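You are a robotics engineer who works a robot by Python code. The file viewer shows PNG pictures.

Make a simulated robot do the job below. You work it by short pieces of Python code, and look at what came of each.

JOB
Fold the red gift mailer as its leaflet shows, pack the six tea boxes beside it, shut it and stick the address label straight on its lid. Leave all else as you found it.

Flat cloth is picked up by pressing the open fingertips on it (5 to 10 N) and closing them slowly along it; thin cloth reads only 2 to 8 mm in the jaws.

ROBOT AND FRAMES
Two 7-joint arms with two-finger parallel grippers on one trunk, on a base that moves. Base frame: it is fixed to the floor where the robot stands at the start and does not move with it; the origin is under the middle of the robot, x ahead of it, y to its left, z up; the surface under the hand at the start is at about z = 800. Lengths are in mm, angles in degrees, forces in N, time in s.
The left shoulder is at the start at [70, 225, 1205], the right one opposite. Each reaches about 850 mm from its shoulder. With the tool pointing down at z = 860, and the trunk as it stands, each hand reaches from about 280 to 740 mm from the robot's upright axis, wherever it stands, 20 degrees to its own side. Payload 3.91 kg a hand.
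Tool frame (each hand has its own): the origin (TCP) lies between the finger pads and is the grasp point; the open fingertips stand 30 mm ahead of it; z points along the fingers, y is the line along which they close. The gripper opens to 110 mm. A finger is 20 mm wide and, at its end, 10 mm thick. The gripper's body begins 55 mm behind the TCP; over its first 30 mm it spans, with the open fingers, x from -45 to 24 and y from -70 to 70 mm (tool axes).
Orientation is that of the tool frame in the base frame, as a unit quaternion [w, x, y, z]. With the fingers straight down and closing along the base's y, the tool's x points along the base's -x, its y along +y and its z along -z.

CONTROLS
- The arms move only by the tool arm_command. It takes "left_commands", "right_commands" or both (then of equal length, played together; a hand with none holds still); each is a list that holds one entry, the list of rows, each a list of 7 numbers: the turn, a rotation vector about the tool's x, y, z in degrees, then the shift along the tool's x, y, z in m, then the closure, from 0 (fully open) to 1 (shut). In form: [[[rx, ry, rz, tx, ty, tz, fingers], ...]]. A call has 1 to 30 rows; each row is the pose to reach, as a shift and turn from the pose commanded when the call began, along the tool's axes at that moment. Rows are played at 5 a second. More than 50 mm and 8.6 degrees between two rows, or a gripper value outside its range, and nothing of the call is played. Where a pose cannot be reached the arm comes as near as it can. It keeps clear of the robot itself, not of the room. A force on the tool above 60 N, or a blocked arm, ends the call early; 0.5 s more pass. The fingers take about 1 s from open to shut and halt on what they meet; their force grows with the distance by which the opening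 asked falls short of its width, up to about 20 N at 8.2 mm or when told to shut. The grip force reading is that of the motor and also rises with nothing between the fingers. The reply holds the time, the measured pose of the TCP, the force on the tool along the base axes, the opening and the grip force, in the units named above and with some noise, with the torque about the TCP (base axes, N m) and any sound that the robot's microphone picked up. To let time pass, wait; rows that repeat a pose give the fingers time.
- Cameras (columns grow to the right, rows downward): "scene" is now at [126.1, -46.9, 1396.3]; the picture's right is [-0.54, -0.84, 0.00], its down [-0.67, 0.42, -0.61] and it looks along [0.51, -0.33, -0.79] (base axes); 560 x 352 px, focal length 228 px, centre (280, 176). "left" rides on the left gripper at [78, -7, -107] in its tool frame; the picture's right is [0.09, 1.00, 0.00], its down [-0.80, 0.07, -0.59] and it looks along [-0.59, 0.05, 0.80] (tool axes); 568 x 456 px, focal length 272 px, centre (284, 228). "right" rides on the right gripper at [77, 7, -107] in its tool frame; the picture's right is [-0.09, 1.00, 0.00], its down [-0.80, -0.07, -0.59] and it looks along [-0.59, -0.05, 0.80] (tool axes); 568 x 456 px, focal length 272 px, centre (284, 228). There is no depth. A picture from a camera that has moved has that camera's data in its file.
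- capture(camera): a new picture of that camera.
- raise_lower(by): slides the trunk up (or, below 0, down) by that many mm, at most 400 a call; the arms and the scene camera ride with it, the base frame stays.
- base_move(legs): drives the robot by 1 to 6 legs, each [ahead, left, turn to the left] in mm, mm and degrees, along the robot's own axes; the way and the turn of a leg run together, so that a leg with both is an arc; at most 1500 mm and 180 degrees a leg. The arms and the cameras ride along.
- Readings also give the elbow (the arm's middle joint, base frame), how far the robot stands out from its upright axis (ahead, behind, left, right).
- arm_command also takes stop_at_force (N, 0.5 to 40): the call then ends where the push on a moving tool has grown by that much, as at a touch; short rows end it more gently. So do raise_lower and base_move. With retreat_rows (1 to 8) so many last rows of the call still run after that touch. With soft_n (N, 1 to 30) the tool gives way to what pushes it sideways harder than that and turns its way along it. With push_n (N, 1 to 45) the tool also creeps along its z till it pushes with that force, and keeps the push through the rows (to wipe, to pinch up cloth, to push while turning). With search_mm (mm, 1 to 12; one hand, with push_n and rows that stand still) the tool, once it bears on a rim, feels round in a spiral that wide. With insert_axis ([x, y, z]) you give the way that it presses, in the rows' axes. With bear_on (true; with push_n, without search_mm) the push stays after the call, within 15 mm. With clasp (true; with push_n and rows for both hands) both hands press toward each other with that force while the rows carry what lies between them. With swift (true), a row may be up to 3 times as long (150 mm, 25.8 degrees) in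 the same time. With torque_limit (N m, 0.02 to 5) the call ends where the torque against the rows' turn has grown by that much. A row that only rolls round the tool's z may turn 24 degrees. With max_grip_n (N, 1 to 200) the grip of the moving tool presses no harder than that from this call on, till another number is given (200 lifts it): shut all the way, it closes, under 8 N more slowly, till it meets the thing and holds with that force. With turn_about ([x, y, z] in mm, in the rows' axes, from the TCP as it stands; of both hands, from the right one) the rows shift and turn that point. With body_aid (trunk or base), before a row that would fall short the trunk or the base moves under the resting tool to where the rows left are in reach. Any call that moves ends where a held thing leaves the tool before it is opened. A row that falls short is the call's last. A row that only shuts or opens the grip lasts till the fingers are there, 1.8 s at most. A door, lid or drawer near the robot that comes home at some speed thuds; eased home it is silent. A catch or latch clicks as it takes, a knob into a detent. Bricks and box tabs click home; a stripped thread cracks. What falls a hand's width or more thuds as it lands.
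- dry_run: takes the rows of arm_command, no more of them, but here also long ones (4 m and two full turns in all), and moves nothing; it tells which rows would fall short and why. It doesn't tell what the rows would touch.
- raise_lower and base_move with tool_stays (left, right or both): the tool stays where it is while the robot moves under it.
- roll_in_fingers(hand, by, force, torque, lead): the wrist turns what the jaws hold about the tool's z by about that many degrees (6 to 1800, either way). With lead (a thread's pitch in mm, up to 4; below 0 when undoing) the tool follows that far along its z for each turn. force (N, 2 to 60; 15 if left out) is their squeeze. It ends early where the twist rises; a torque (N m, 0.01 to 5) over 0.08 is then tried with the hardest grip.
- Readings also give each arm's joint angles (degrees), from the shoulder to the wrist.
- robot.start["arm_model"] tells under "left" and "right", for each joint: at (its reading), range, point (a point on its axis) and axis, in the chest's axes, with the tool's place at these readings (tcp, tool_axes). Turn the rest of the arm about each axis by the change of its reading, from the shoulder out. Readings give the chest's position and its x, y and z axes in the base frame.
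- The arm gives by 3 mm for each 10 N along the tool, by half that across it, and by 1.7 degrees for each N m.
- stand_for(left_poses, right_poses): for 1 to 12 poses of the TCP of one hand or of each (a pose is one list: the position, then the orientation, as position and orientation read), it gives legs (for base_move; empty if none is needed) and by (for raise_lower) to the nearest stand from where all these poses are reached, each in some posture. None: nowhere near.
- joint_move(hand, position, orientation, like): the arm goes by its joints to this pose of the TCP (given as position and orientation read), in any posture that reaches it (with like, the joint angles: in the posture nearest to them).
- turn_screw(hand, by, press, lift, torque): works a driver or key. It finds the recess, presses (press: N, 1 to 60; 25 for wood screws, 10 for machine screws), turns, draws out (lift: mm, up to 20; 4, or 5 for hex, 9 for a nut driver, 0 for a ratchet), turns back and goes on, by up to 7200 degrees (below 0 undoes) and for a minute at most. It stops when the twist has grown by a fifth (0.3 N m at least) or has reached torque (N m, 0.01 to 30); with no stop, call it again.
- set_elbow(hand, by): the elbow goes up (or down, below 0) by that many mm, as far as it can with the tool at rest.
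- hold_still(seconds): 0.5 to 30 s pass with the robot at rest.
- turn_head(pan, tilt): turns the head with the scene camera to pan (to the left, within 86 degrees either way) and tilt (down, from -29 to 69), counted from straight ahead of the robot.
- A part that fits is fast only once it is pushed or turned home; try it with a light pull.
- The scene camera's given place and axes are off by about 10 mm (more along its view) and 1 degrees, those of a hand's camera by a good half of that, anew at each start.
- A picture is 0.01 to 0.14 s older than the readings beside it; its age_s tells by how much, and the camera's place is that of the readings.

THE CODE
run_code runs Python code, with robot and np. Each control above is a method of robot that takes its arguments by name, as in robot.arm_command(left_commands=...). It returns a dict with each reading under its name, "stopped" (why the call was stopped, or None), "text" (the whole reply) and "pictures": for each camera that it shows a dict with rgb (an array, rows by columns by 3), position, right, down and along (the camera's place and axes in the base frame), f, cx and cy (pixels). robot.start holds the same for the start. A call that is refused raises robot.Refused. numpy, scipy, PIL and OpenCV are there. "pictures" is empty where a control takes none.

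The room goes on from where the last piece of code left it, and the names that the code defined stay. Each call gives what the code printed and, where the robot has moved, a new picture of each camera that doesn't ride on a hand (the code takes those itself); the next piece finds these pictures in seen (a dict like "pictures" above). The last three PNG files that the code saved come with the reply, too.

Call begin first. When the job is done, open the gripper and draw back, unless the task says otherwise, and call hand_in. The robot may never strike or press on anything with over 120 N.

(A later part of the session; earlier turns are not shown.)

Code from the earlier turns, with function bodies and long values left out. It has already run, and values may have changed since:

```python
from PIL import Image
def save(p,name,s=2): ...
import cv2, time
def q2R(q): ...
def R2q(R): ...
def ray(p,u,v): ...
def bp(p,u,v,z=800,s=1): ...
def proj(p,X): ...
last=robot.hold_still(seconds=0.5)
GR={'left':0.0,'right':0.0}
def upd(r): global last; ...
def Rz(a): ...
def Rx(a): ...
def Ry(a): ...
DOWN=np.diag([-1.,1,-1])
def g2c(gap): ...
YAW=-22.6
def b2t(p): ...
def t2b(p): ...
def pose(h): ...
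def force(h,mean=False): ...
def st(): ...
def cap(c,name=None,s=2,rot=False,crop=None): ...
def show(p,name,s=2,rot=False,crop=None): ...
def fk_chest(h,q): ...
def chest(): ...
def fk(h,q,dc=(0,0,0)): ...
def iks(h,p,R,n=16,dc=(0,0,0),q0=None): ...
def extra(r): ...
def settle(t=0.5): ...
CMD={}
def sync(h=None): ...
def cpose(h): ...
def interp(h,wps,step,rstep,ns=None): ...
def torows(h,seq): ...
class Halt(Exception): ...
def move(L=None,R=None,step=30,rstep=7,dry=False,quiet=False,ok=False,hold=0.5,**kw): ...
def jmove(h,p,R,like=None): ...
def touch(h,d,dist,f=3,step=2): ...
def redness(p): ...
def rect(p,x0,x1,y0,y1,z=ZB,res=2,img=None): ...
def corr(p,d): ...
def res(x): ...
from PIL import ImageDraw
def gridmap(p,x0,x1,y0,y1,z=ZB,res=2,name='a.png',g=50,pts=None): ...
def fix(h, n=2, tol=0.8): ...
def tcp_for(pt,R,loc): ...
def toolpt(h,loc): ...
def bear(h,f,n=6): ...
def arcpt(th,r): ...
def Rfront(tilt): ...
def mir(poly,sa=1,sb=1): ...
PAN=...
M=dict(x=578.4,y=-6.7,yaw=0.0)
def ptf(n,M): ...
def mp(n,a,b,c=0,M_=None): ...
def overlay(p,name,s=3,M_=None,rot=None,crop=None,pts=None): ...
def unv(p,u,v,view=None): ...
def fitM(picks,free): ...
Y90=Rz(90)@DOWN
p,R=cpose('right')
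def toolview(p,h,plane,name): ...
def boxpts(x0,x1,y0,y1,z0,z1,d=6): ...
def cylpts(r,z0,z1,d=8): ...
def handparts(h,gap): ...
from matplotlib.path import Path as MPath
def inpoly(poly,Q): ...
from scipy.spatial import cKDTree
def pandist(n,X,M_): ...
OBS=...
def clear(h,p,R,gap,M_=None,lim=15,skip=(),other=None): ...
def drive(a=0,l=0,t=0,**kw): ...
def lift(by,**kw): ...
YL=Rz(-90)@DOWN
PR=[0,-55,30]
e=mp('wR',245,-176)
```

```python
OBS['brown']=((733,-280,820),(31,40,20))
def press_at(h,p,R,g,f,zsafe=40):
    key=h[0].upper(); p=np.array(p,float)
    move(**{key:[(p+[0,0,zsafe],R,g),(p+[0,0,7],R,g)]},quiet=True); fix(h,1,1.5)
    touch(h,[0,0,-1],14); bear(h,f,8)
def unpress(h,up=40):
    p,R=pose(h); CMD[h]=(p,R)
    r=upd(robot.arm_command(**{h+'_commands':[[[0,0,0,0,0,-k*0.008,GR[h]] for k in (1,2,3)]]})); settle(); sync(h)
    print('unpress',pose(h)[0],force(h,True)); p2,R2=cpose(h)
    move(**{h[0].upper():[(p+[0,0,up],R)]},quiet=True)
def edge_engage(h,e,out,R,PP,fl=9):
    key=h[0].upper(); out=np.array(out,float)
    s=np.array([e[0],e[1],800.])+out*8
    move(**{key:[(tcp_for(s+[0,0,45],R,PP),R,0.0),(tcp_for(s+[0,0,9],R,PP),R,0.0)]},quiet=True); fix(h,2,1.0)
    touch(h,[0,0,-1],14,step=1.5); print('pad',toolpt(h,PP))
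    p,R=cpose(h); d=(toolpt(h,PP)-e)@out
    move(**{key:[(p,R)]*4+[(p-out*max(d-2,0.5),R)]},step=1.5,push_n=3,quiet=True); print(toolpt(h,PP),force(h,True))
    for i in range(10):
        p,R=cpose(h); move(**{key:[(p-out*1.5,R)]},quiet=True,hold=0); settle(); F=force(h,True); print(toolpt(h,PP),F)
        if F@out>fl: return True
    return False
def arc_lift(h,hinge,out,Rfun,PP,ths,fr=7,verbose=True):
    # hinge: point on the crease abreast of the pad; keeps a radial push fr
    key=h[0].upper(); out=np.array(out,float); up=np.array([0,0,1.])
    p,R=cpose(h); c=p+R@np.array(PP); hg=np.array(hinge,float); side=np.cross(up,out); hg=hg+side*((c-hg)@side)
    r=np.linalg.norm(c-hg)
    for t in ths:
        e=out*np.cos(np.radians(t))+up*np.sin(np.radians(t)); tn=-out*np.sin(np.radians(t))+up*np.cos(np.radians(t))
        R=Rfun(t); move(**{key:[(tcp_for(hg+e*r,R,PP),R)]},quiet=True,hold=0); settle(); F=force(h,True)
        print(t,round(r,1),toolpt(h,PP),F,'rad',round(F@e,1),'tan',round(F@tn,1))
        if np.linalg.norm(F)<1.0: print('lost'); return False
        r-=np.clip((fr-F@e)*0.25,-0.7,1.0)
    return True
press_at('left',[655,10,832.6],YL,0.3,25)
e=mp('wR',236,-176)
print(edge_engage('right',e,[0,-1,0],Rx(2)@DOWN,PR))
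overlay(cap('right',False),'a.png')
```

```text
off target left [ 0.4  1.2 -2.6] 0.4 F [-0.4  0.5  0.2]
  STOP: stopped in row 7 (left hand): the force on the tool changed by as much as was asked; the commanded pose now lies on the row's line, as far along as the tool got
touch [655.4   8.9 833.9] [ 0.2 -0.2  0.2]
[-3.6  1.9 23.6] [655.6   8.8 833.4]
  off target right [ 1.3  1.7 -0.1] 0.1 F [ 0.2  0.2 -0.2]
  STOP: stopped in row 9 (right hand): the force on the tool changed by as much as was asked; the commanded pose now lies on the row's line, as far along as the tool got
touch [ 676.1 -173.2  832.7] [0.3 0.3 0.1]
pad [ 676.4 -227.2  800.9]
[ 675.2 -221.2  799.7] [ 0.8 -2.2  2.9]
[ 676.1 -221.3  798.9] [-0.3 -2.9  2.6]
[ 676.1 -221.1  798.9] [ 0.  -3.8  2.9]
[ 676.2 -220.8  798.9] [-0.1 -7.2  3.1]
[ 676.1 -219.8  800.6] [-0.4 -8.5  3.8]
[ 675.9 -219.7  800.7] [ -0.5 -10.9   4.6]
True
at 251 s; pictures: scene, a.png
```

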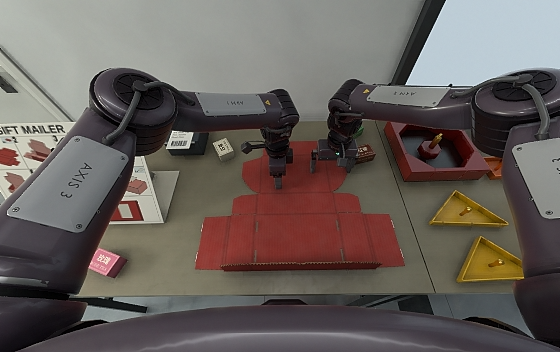

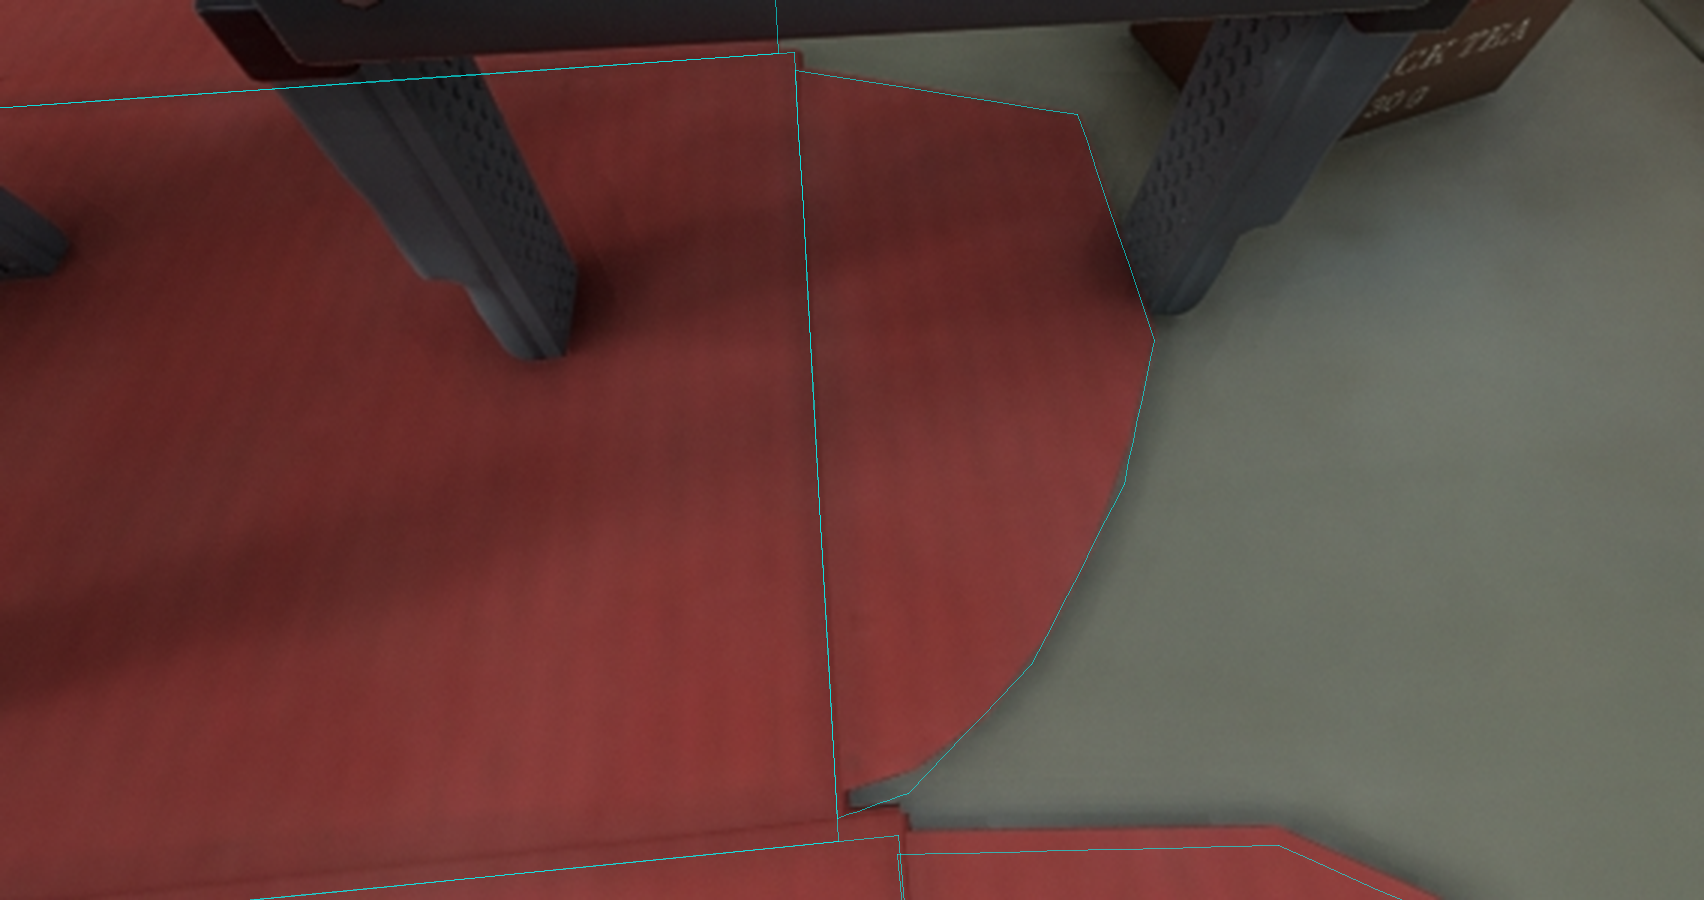

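```python
p,R=cpose('right'); c=p+R@np.array(PR); print(c)
Rw=lambda t: Rx(np.interp(t,[0,10,28],[2,2,42]))@DOWN
ok=arc_lift('right',[c[0],-155,c[2]],[0,-1,0],Rw,PR,[1.5,3,5,7.5,10,13,16,19,22,25,28],fr=7)
M['wR']=26; overlay(cap('right',False),'a.png'); st()
```

```text
[ 675.2 -213.7  799.7]
1.5 58.7 [ 676.2 -219.3  800. ] [ 0.9 -8.4  0.3] rad 8.5 tan 0.1
3 59.1 [ 675.5 -219.2  801.7] [ 1.6 -9.2 -0.6] rad 9.1 tan -1.1
5 59.6 [ 676.  -219.3  804.2] [ 2.4 -8.7 -0.4] rad 8.6 tan -1.2
7.5 60.0 [ 675.3 -218.9  805.9] [ 0.2 -8.5 -0. ] rad 8.5 tan -1.1
10 60.4 [ 676.1 -219.2  808.5] [ 0.8 -8.6 -0.4] rad 8.4 tan -1.9
13 60.7 [ 676.8 -218.1  812.3] [ 1.3 -8.9  0.4] rad 8.7 tan -1.6
16 61.2 [ 675.  -219.1  815.5] [ 0.7 -6.8 -0.5] rad 6.4 tan -2.3
19 61.0 [ 675.2 -215.5  817.6] [ 0.1 -0.1 -0.3] rad -0.0 tan -0.3
lost
  left [654.8   8.9 832.5] z [  -0.   -0. -100.] F [-4.7  2.4 26.1] gap 76.5 gf 0.1 q [  93.   -2. -126.   60.  -58.   20.   66.]
  right [ 675.1 -176.   866.2] z [  0.  38. -93.] F [ 0.1 -0.1 -0.3] gap 107.6 gf 0.0 q [  91.   35. -114.   72.  -52.   24.  132.]
at 260 s; pictures: scene, a.png
```

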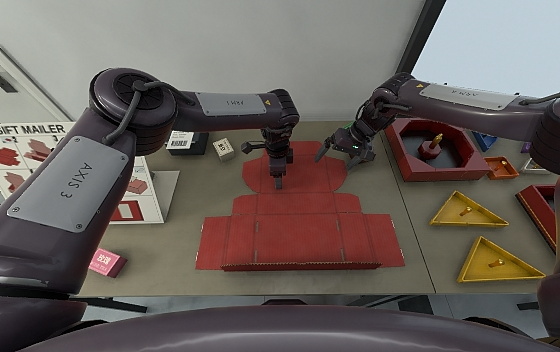

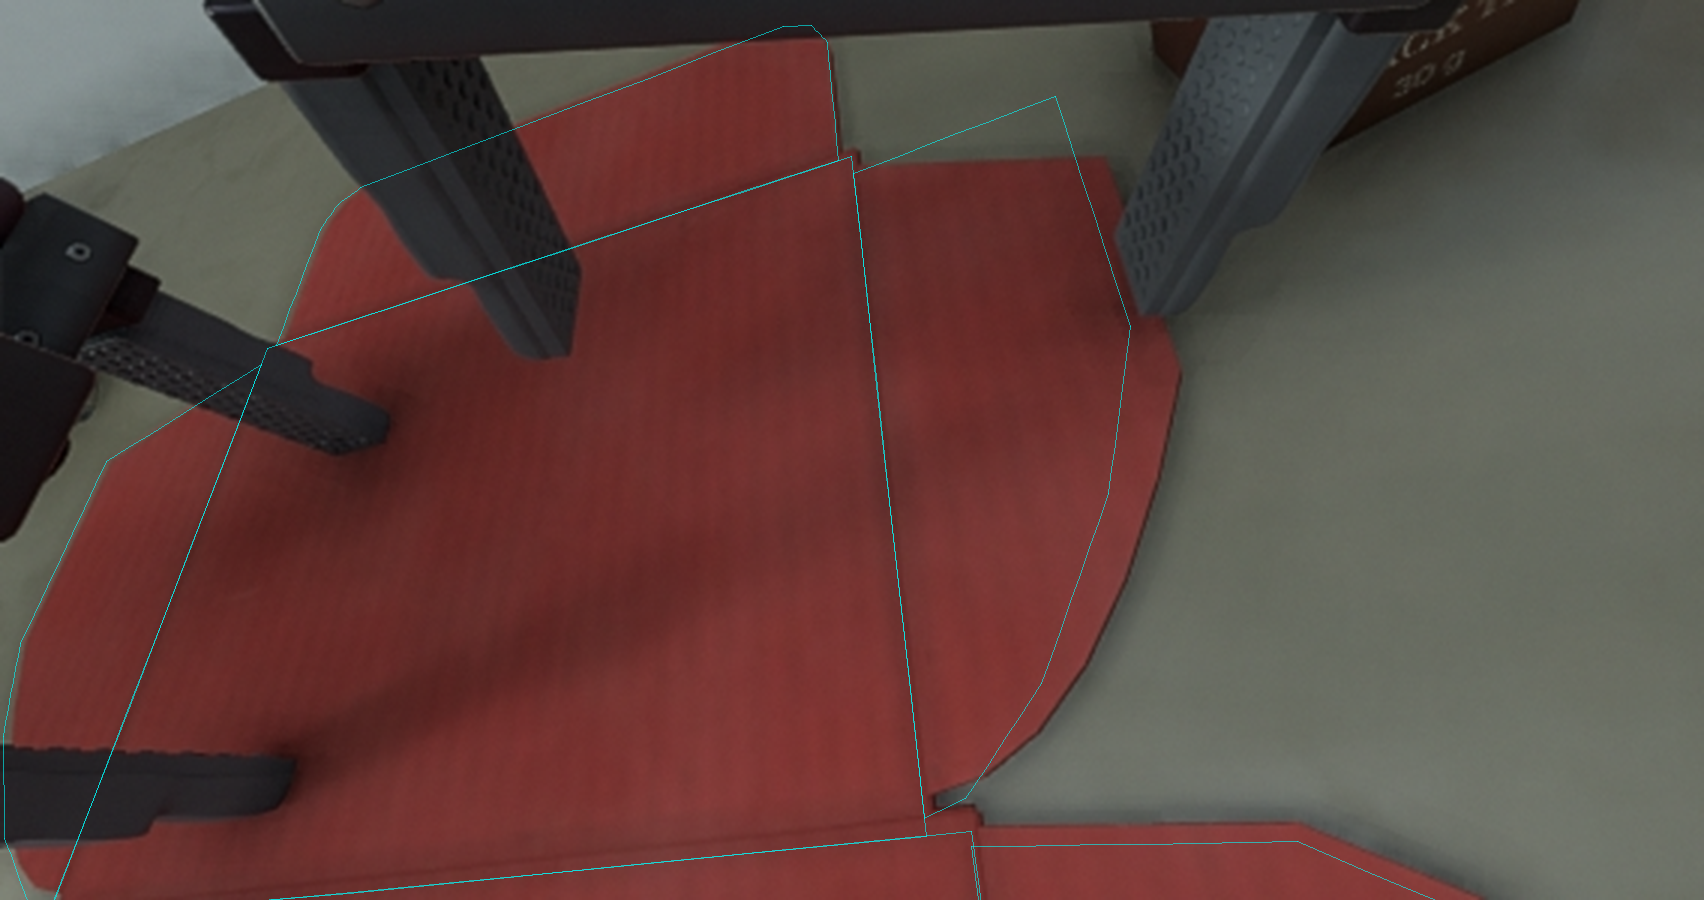

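```python
M['wR']=0; M.update(x=441.5,y=-42.5,yaw=-0.2)
e=mp('wR',235,-176)
p,R=cpose('right'); move(R=[(p+[0,-10,10],R)],quiet=True)
print(edge_engage('right',e,[0,-1,0],Rx(2)@DOWN,PR,fl=9.5))
def arc_open(h,hinge,out,Rfun,PP,sched,r=None):
    key=h[0].upper(); out=np.array(out,float); up=np.array([0,0,1.])
    p,R=cpose(h); c=p+R@np.array(PP); hg=np.array(hinge,float); side=np.cross(up,out); hg=hg+side*((c-hg)@side)
    if r is None: r=np.linalg.norm(c-hg)
    W=[]
    for t,tl,dr in sched:
        e=out*np.cos(np.radians(t))+up*np.sin(np.radians(t)); tn=-out*np.sin(np.radians(t))+up*np.cos(np.radians(t))
        R=Rfun(tl); W.append((tcp_for(hg+e*(r+dr),R,PP),R))
    move(**{key:W},quiet=True,hold=0); settle(); F=force(h,True)
    print(t,round(r+dr,1),toolpt(h,PP),F,'rad',round(F@e,1),'tan',round(F@tn,1))
    return r,np.linalg.norm(F)>1
p,R=cpose('right'); c=p+R@np.array(PR); print(c); hg=[c[0],-155,c[2]]
Rw=lambda tl: Rx(tl)@DOWN
r,ok=arc_open('right',hg,[0,-1,0],Rw,PR,[(1.5,2,0),(4,2,0.3),(8,2,0.6),(12,2,0.8),(16,2,1),(20,2,1),(24,2,1),(28,4,1)])
if ok: r,ok=arc_open('right',hg,[0,-1,0],Rw,PR,[(32,9,1),(36,15,0.5),(40,21,-1),(43,27,-4),(45,33,-9),(45,39,-14)],r)
M['wR']=45; overlay(cap('right',False),'a.png'); st()
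```

```text
off target right [ 0.2 -0.6 -3. ] 0.3 F [0.2 0.2 0.5]
  off target right [ 0.8 -0.7  1.7] 0.6 F [ 0.3  0.  -0.1]
  STOP: stopped in row 8 (right hand): the force on the tool changed by as much as was asked; the commanded pose now lies on the row's line, as far along as the tool got
touch [ 675.8 -172.3  831.9] [ 0.3 -0.2  0.2]
pad [ 675.9 -226.3  800.1]
[ 675.3 -222.9  799.5] [ 0.2 -2.5  2.9]
[ 675.1 -220.7  800.3] [-0.7 -2.3  2.8]
[ 676.3 -219.8  800.4] [-0.  -2.9  3. ]
[ 675.3 -220.3  801.1] [-0.5 -4.3  4.9]
[ 675.4 -220.2  801.1] [-0.9 -6.8  2.8]
[ 675.4 -220.1  801.1] [-0.8 -8.   3.3]
[ 675.3 -219.9  801. ] [ -0.9 -10.1   3.8]
True
[ 675.3 -213.9  799.5]
28 59.9 [ 675.9 -213.9  828.7] [  0.9 -10.1   2.4] rad 10.0 tan -2.6
45 44.9 [ 678.4 -204.2  838.4] [ -1.4 -24.2  14.9] rad 27.6 tan -6.6
  left [655.   10.5 833.3] z [  -0.    0. -100.] F [-3.2  7.5 25.4] gap 76.6 gf 0.0 q [  92.   -2. -127.   59.  -58.   20.   66.]
  right [ 678.6 -177.5  895.1] z [  1.  59. -81.] F [ -1.4 -24.2  14.9] gap 109.9 gf 0.1 q [  87.   42. -108.   72.  -49.   34.  129.]
at 281 s; pictures: scene, a.png
```

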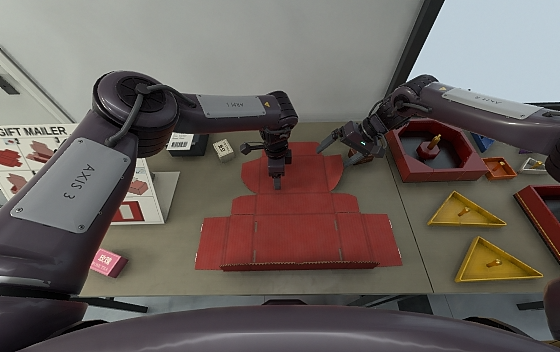

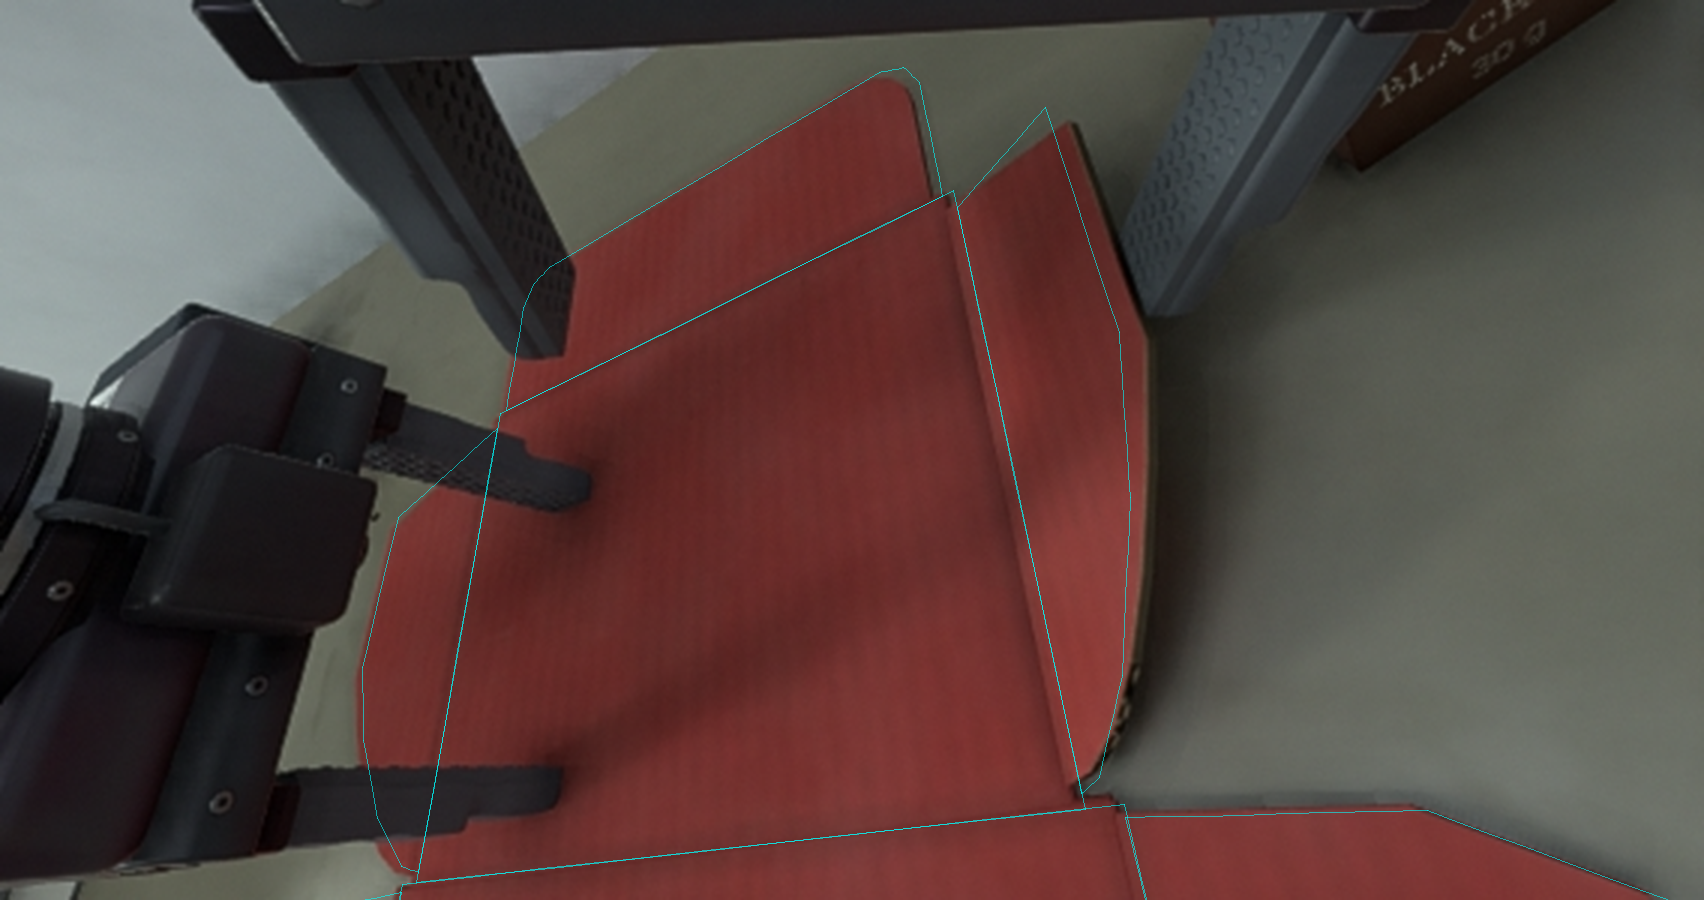

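```python
r,ok=arc_open('right',hg,[0,-1,0],Rw,PR,[(43,36,-8),(43,33,-3)],r)
r,ok=arc_open('right',hg,[0,-1,0],Rw,PR,[(48,30,-3),(54,28,-3),(60,26,-3.5),(66,24,-4)],r)
M['wR']=66; overlay(cap('right',False),'a.png')
r,ok=arc_open('right',hg,[0,-1,0],Rw,PR,[(58,28,-3),(50,34,-2),(42,40,-1),(34,45,0),(26,50,2),(20,52,8)],r)
M['wR']=26; overlay(cap('right',False),'b.png'); st()
```

```text
43 55.9 [ 676.1 -201.5  841.1] [ -0.5 -11.1   7. ] rad 12.9 tan -2.5
66 54.9 [ 678.3 -183.3  858.1] [ 0.4 -9.7 14.2] rad 16.9 tan -3.1
20 66.9 [ 675.9 -217.3  822.1] [ 0.  -0.2 -0.1] rad 0.1 tan -0.1
  left [655.   10.6 833.3] z [   0.    0. -100.] F [-3.2  5.1 24.1] gap 76.6 gf 0.1 q [  93.   -2. -127.   60.  -58.   20.   66.]
  right [ 676.  -207.6  884. ] z [ -0.  79. -61.] F [ 0.  -0.2 -0.1] gap 109.9 gf 0.2 q [  80.   45. -106.   63.  -41.   52.  123.]
at 286 s; pictures: scene, a.png, b.png
```

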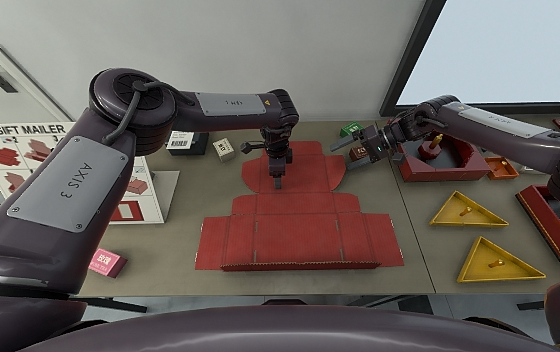

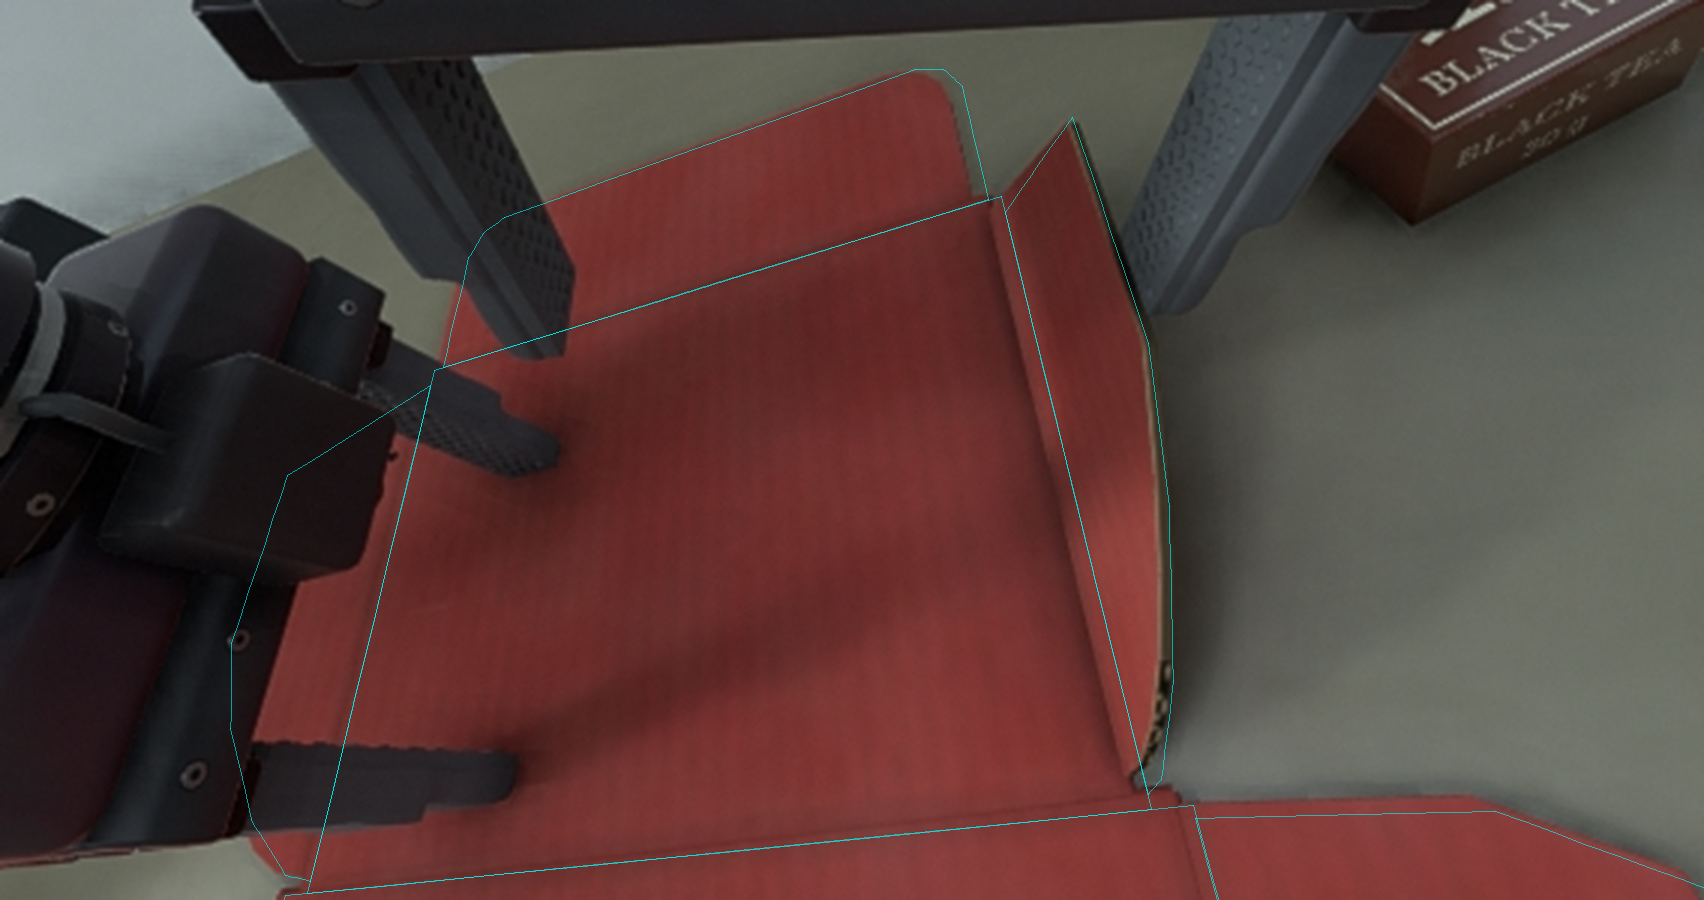

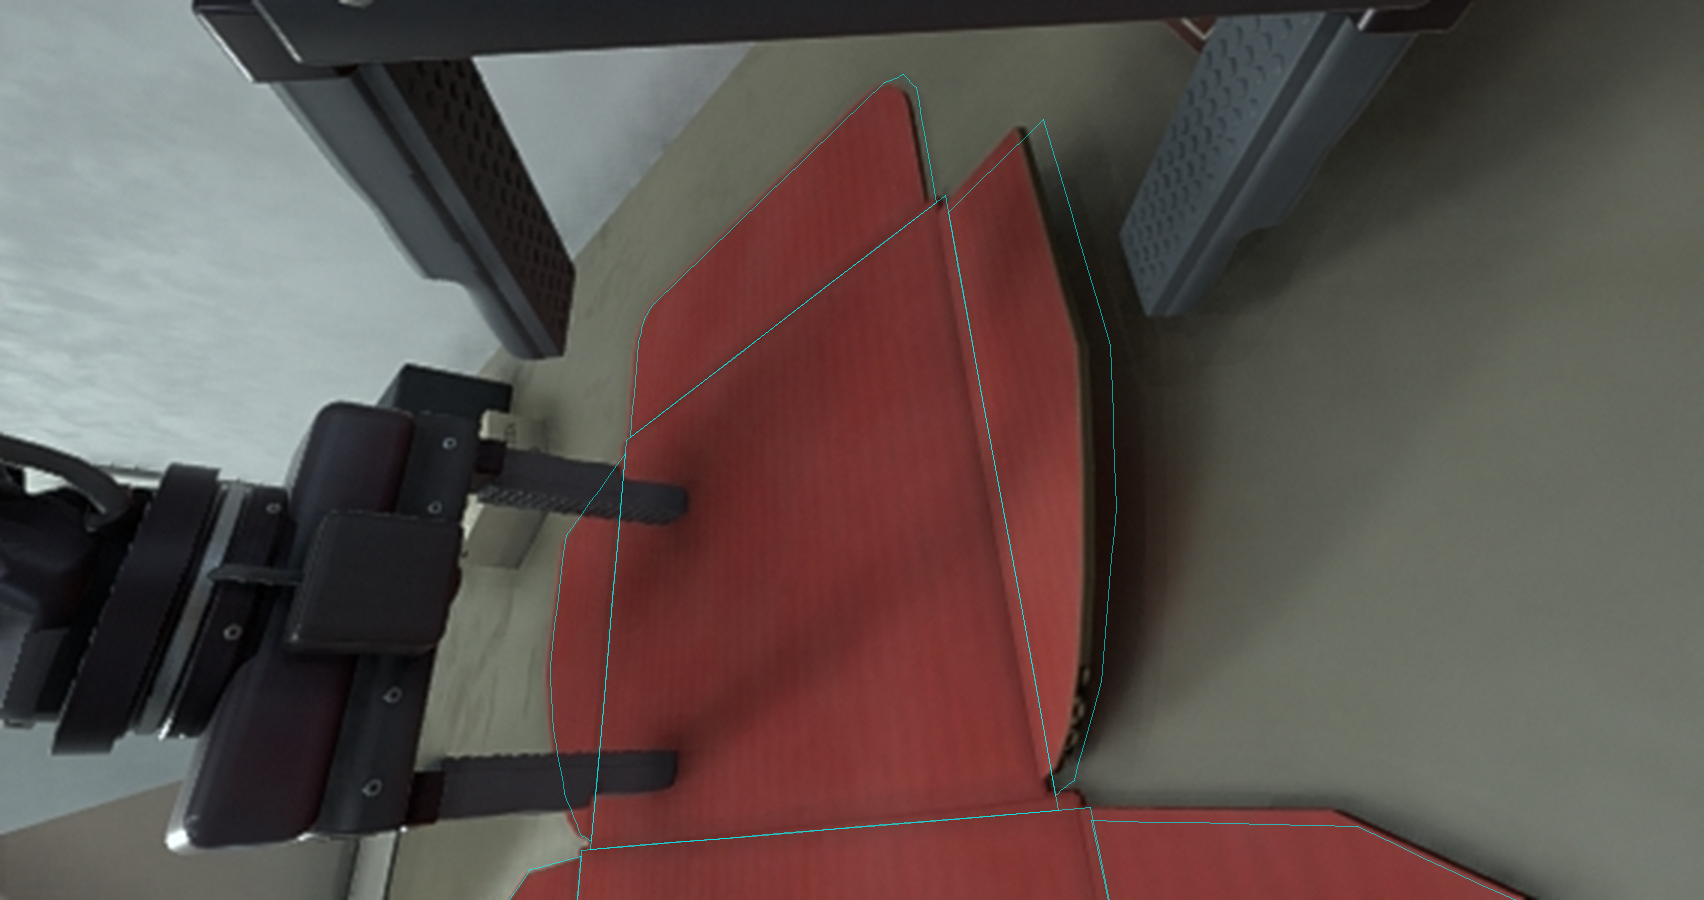

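```python
M.update(x=442,y=-41.5,yaw=0.2,wR=30)
unpress('left',60)
move(L=[([440,-5,915],YL,0.3)])
press_at('left',[440,-5,832.6],YL,0.3,25)
def st1(th):
    m=dict(M,B=th,lid=min(8,th*0.5),wR=35)
    # pad tip: starts below the flap, slides in under the lid
    b=np.interp(th,[0,8,20],[-133,-125,-104]); c=np.interp(th,[0,8,20],[9,2,-9])
    pt=mp('lid',232,b,c,m); R=Ry(-th*0.55)@Rx(np.interp(th,[0,20],[55,60]))@DOWN
    return tcp_for(pt,R,PR),R,m
for th in [0,4,8,14,20,40,60,80,85]:
    p,R,m=st1(th); print(th,p,clear('right',p,R,110,m,other=('left',*pose('left'),77)),clear('left',*pose('left'),77,m,skip=('base',),lim=12))
move(R=[st1(th)[:2] for th in [0,8,20,40,60,80]],dry=True)
```

```text
unpress [653.7   7.8 846. ] [-0.2  0.1 -0.3]
  off target left [ 0.7  2.4 -0.9] 0.4 F [ 0.   0.  -0.3]
  off target left [-0.6  2.2 -1.1] 0.3 F [ 0.2 -0.1 -0.2]
  STOP: stopped in row 5 (left hand): the force on the tool changed by as much as was asked; the commanded pose now lies on the row's line, as far along as the tool got
touch [440.4  -5.5 833.3] [-0.1  0.3  0.5]
[-2.7  3.5 26.2] [440.4  -5.5 833.1]
0 [ 674.5 -166.7  873.8] {'f-:wR': 2.1, 'f-:table': 3.3} {'f+:table': 3.0, 'f-:table': 3.2}
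4 [ 670.9 -163.8  883.8] {'f-:wR': 2.1, 'f-:table': 12.8} {'f+:table': 3.0, 'f-:table': 3.2}
8 [ 666.8 -160.9  893.6] {'f-:lid': 13.1, 'f-:wR': 2.1} {'f+:table': 3.0, 'f-:table': 3.2}
14 [ 659.8 -152.1  907.6] {'f-:lid': 2.5, 'f-:wR': 0.0} {'f+:table': 3.0, 'f-:table': 3.2}
20 [ 652.8 -143.2  918.6] {'f-:lid': 0.0, 'f-:wR': 0.0, 'body:wR': 5.1} {'f+:table': 3.0, 'f-:table': 3.2}
40 [ 614.  -143.3  961. ] {'f-:lid': 0.0, 'f-:wR': 0.0, 'body:wR': 2.1} {'f+:table': 3.0, 'f-:table': 3.2}
60 [ 562.  -143.4  989.1] {'f-:lid': 0.0, 'f-:wR': 0.0, 'body:wR': 0.4} {'f+:table': 3.0, 'f-:table': 3.2}
80 [ 502.2 -143.6  999.1] {'f-:lid': 0.0, 'f-:wR': 0.0, 'body:wR': 0.6} {'f+:table': 3.0, 'f-:table': 3.2}
85 [ 486.8 -143.7  998.5] {'f-:lid': 0.0, 'f-:wR': 0.0, 'body:wR': 1.0} {'f+:table': 3.0, 'f-:table': 3.2}
dry: every row is in reach
at 300 s; pictures: scene
```

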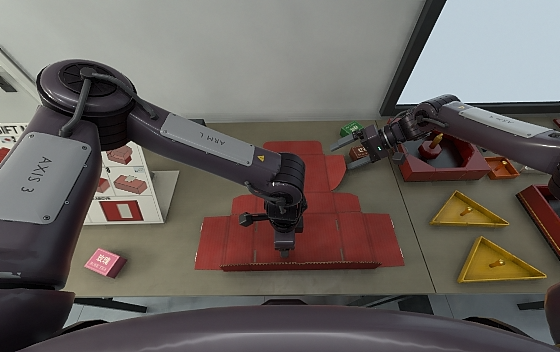

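```python
def st1(th):
    m=dict(M,B=th,lid=min(8,th*0.5),wR=35)
    b=np.interp(th,[0,8],[-135,-123]); c=np.interp(th,[0,8],[10,2])
    pt=mp('lid',232,b,c,m); R=Ry(-th*0.6)@Rx(np.interp(th,[0,20],[55,58]))@DOWN
    return tcp_for(pt,R,PR),R,m
for th in [20,60,85]:
    p,R,m=st1(th); print(th,p,clear('right',p,R,110,m,other=('left',*pose('left'),77)))
p,R,m=st1(0); z=R[:,2]
move(R=[(p-z*0+[0,-45,12],R),(p+[0,-25,3],R),(p,R)],step=10); print(toolpt('right',PR),force('right',True))
for ths in ([2,4,6,8],[11,14,17,20],[25,30,35,40]):
    move(R=[st1(t)[:2] for t in ths],quiet=True); print(ths[-1],toolpt('right',PR),force('right',True))
    if np.linalg.norm(force('right',True))>10: break
M.update(B=ths[-1],lid=8); overlay(cap('right',False),'a.png'); overlay(cap('scene',False),'b.png')
```

```text
20 [ 646.7 -160.   928. ] {'f-:lid': 11.0, 'f-:wR': 0.0}
60 [ 549.2 -160.3  991.3] {'f-:lid': 11.0, 'f-:wR': 0.0}
85 [ 472.9 -160.5  994.4] {'f-:lid': 11.0, 'f-:wR': 0.0}
  off target right [ 1.9 -2.  -0.4] 0.7 F [ 0.1 -0.1 -0.3]
[ 676.3 -177.   812.1] [ 0.1 -0.1 -0.3]
  off target right [ 1.6 -3.1  0.5] 0.2 F [ 0.3 -3.8 -1. ]
8 [ 673.  -167.   831.8] [ 0.3 -3.8 -1. ]
  off target right [ 0.2 -2.8  0.4] 0.4 F [-0.1 -2.8 -2.3]
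20 [ 659.8 -166.2  867.2] [-0.1 -2.8 -2.3]
  off target right [-0.4 -4.4  1.6] 0.6 F [ 1.7 -1.9 -2. ]
40 [ 629.  -167.7  911.9] [ 1.7 -1.9 -2. ]
at 308 s; pictures: scene, a.png, b.png
```

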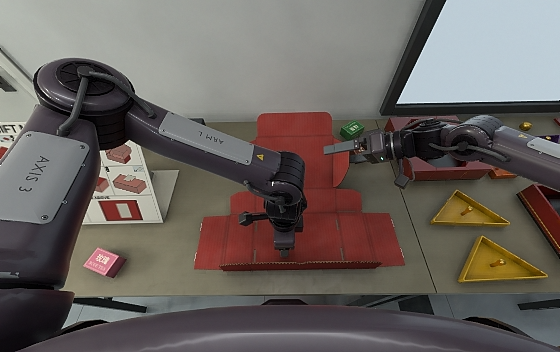

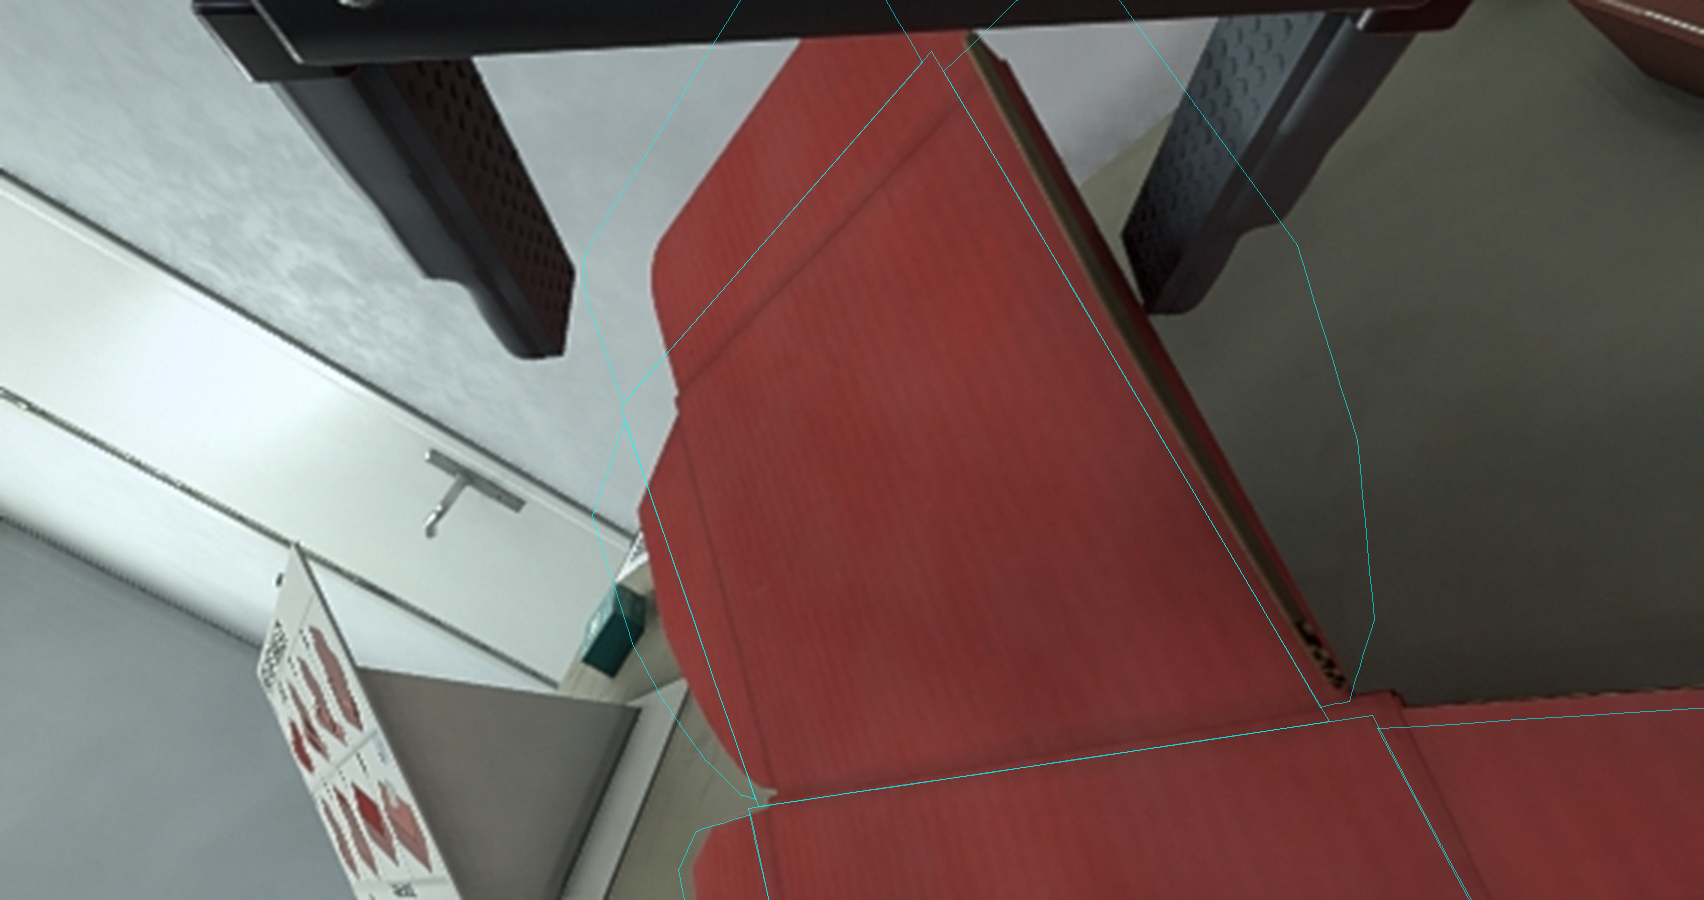

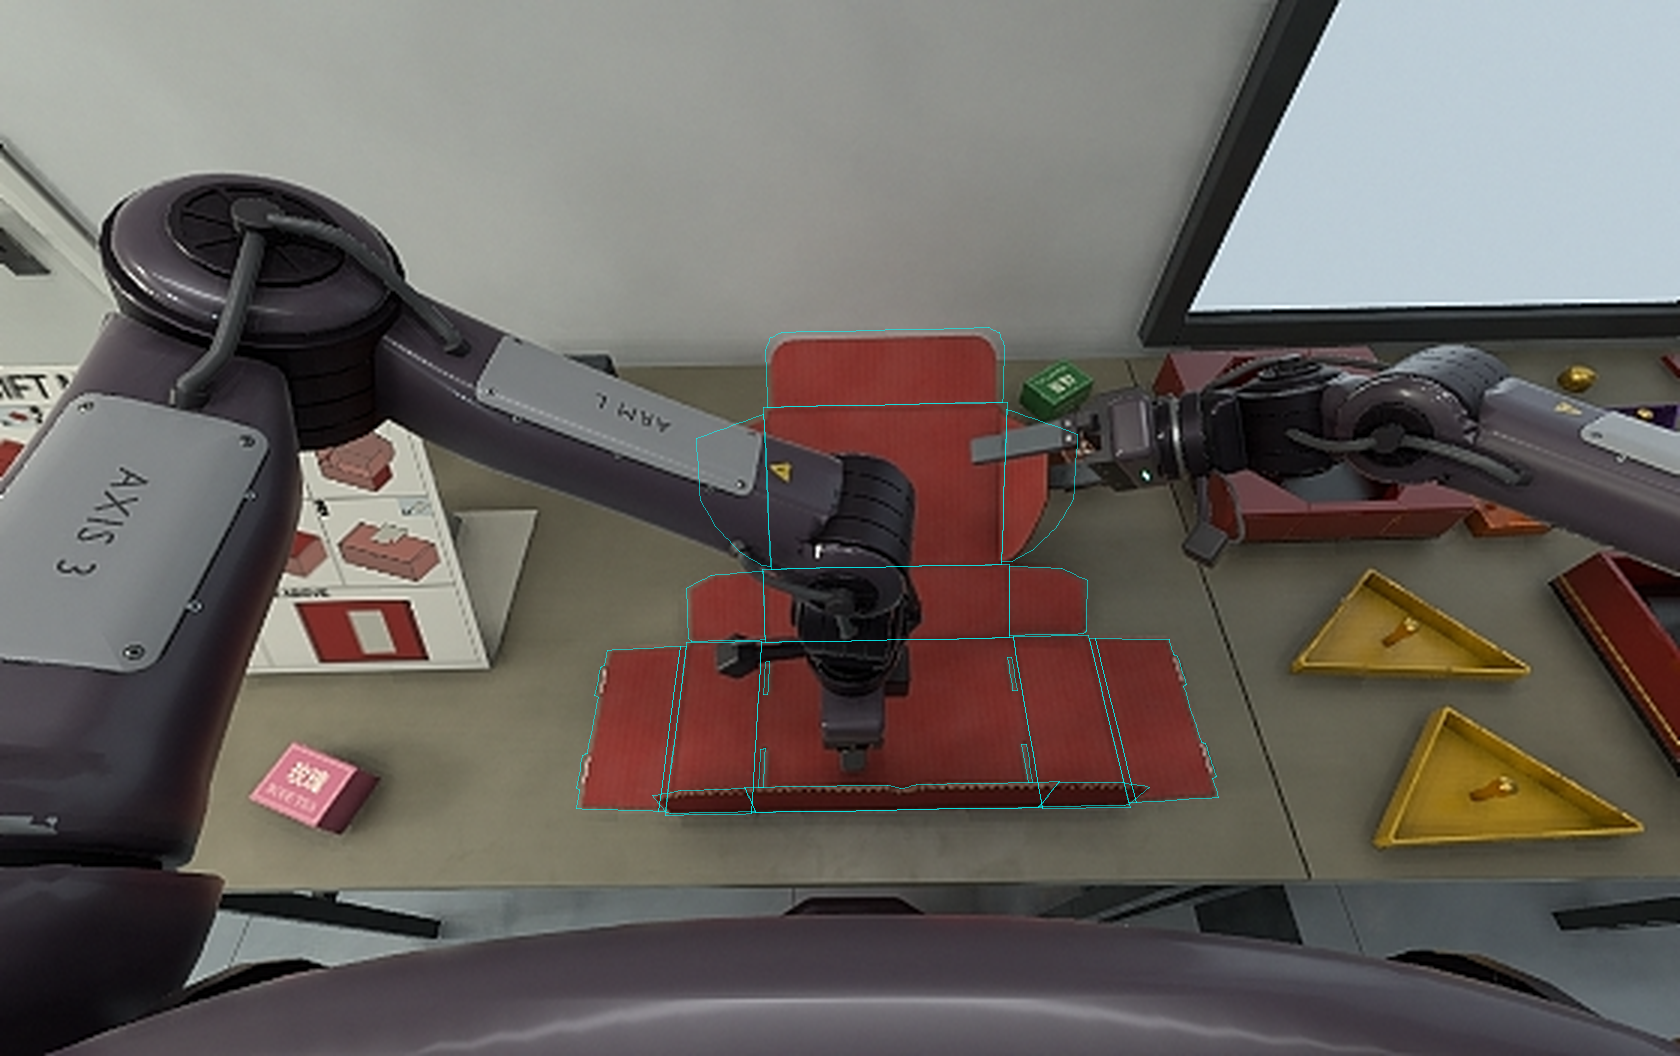

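```python
p0,R0=cpose('right'); c0=p0+R0@np.array(PR); hb=mp('base',79,0)
def arcB(d,dy=0):
    c=c0-hb; c=Ry(-d)@c+hb+[0,dy,0]; R=Ry(-d*0.8)@R0
    return tcp_for(c,R,PR),R
for ds in ([5,10,15],[20,25,30],[35,40,44]):
    move(R=[arcB(d) for d in ds],quiet=True); print(ds[-1],toolpt('right',PR),force('right',True))
    if not 0.8<np.linalg.norm(force('right',True))<10: break
M.update(B=38+ds[-1],lid=4,wR=70); overlay(cap('scene',False),'a.png'); st()
move(R=[arcB(d) for d in (35,25,15,5,-5,-12)],quiet=True); print(force('right',True))
M.update(B=36,lid=0,wR=35); overlay(cap('right',False),'b.png')
```

```text
15 [ 598.7 -164.3  935.2] [ 1.6 -1.9 -0.3]
  off target right [ 0.3 -3.9  0.8] 0.5 F [0.2 0.1 0.2]
30 [ 561.3 -167.2  950.8] [0.2 0.1 0.2]
  left [440.5  -5.6 833.1] z [  -0.    0. -100.] F [-2.2  3.3 25.4] gap 77.0 gf 0.0 q [  95.    7. -119.  107.  -61.   -4.   98.]
  right [ 514.8 -164.1  992.6] z [ 39.  85. -35.] F [0.2 0.1 0.2] gap 109.9 gf 0.0 q [ 68.  90. -97. 128.  -7.  21.  98.]
  off target right [ 1.1 -1.3  2.9] 0.6 F [-0.5 -0.  -0.1]
[-0.5 -0.  -0.1]
at 314 s; pictures: scene, a.png, b.png
```

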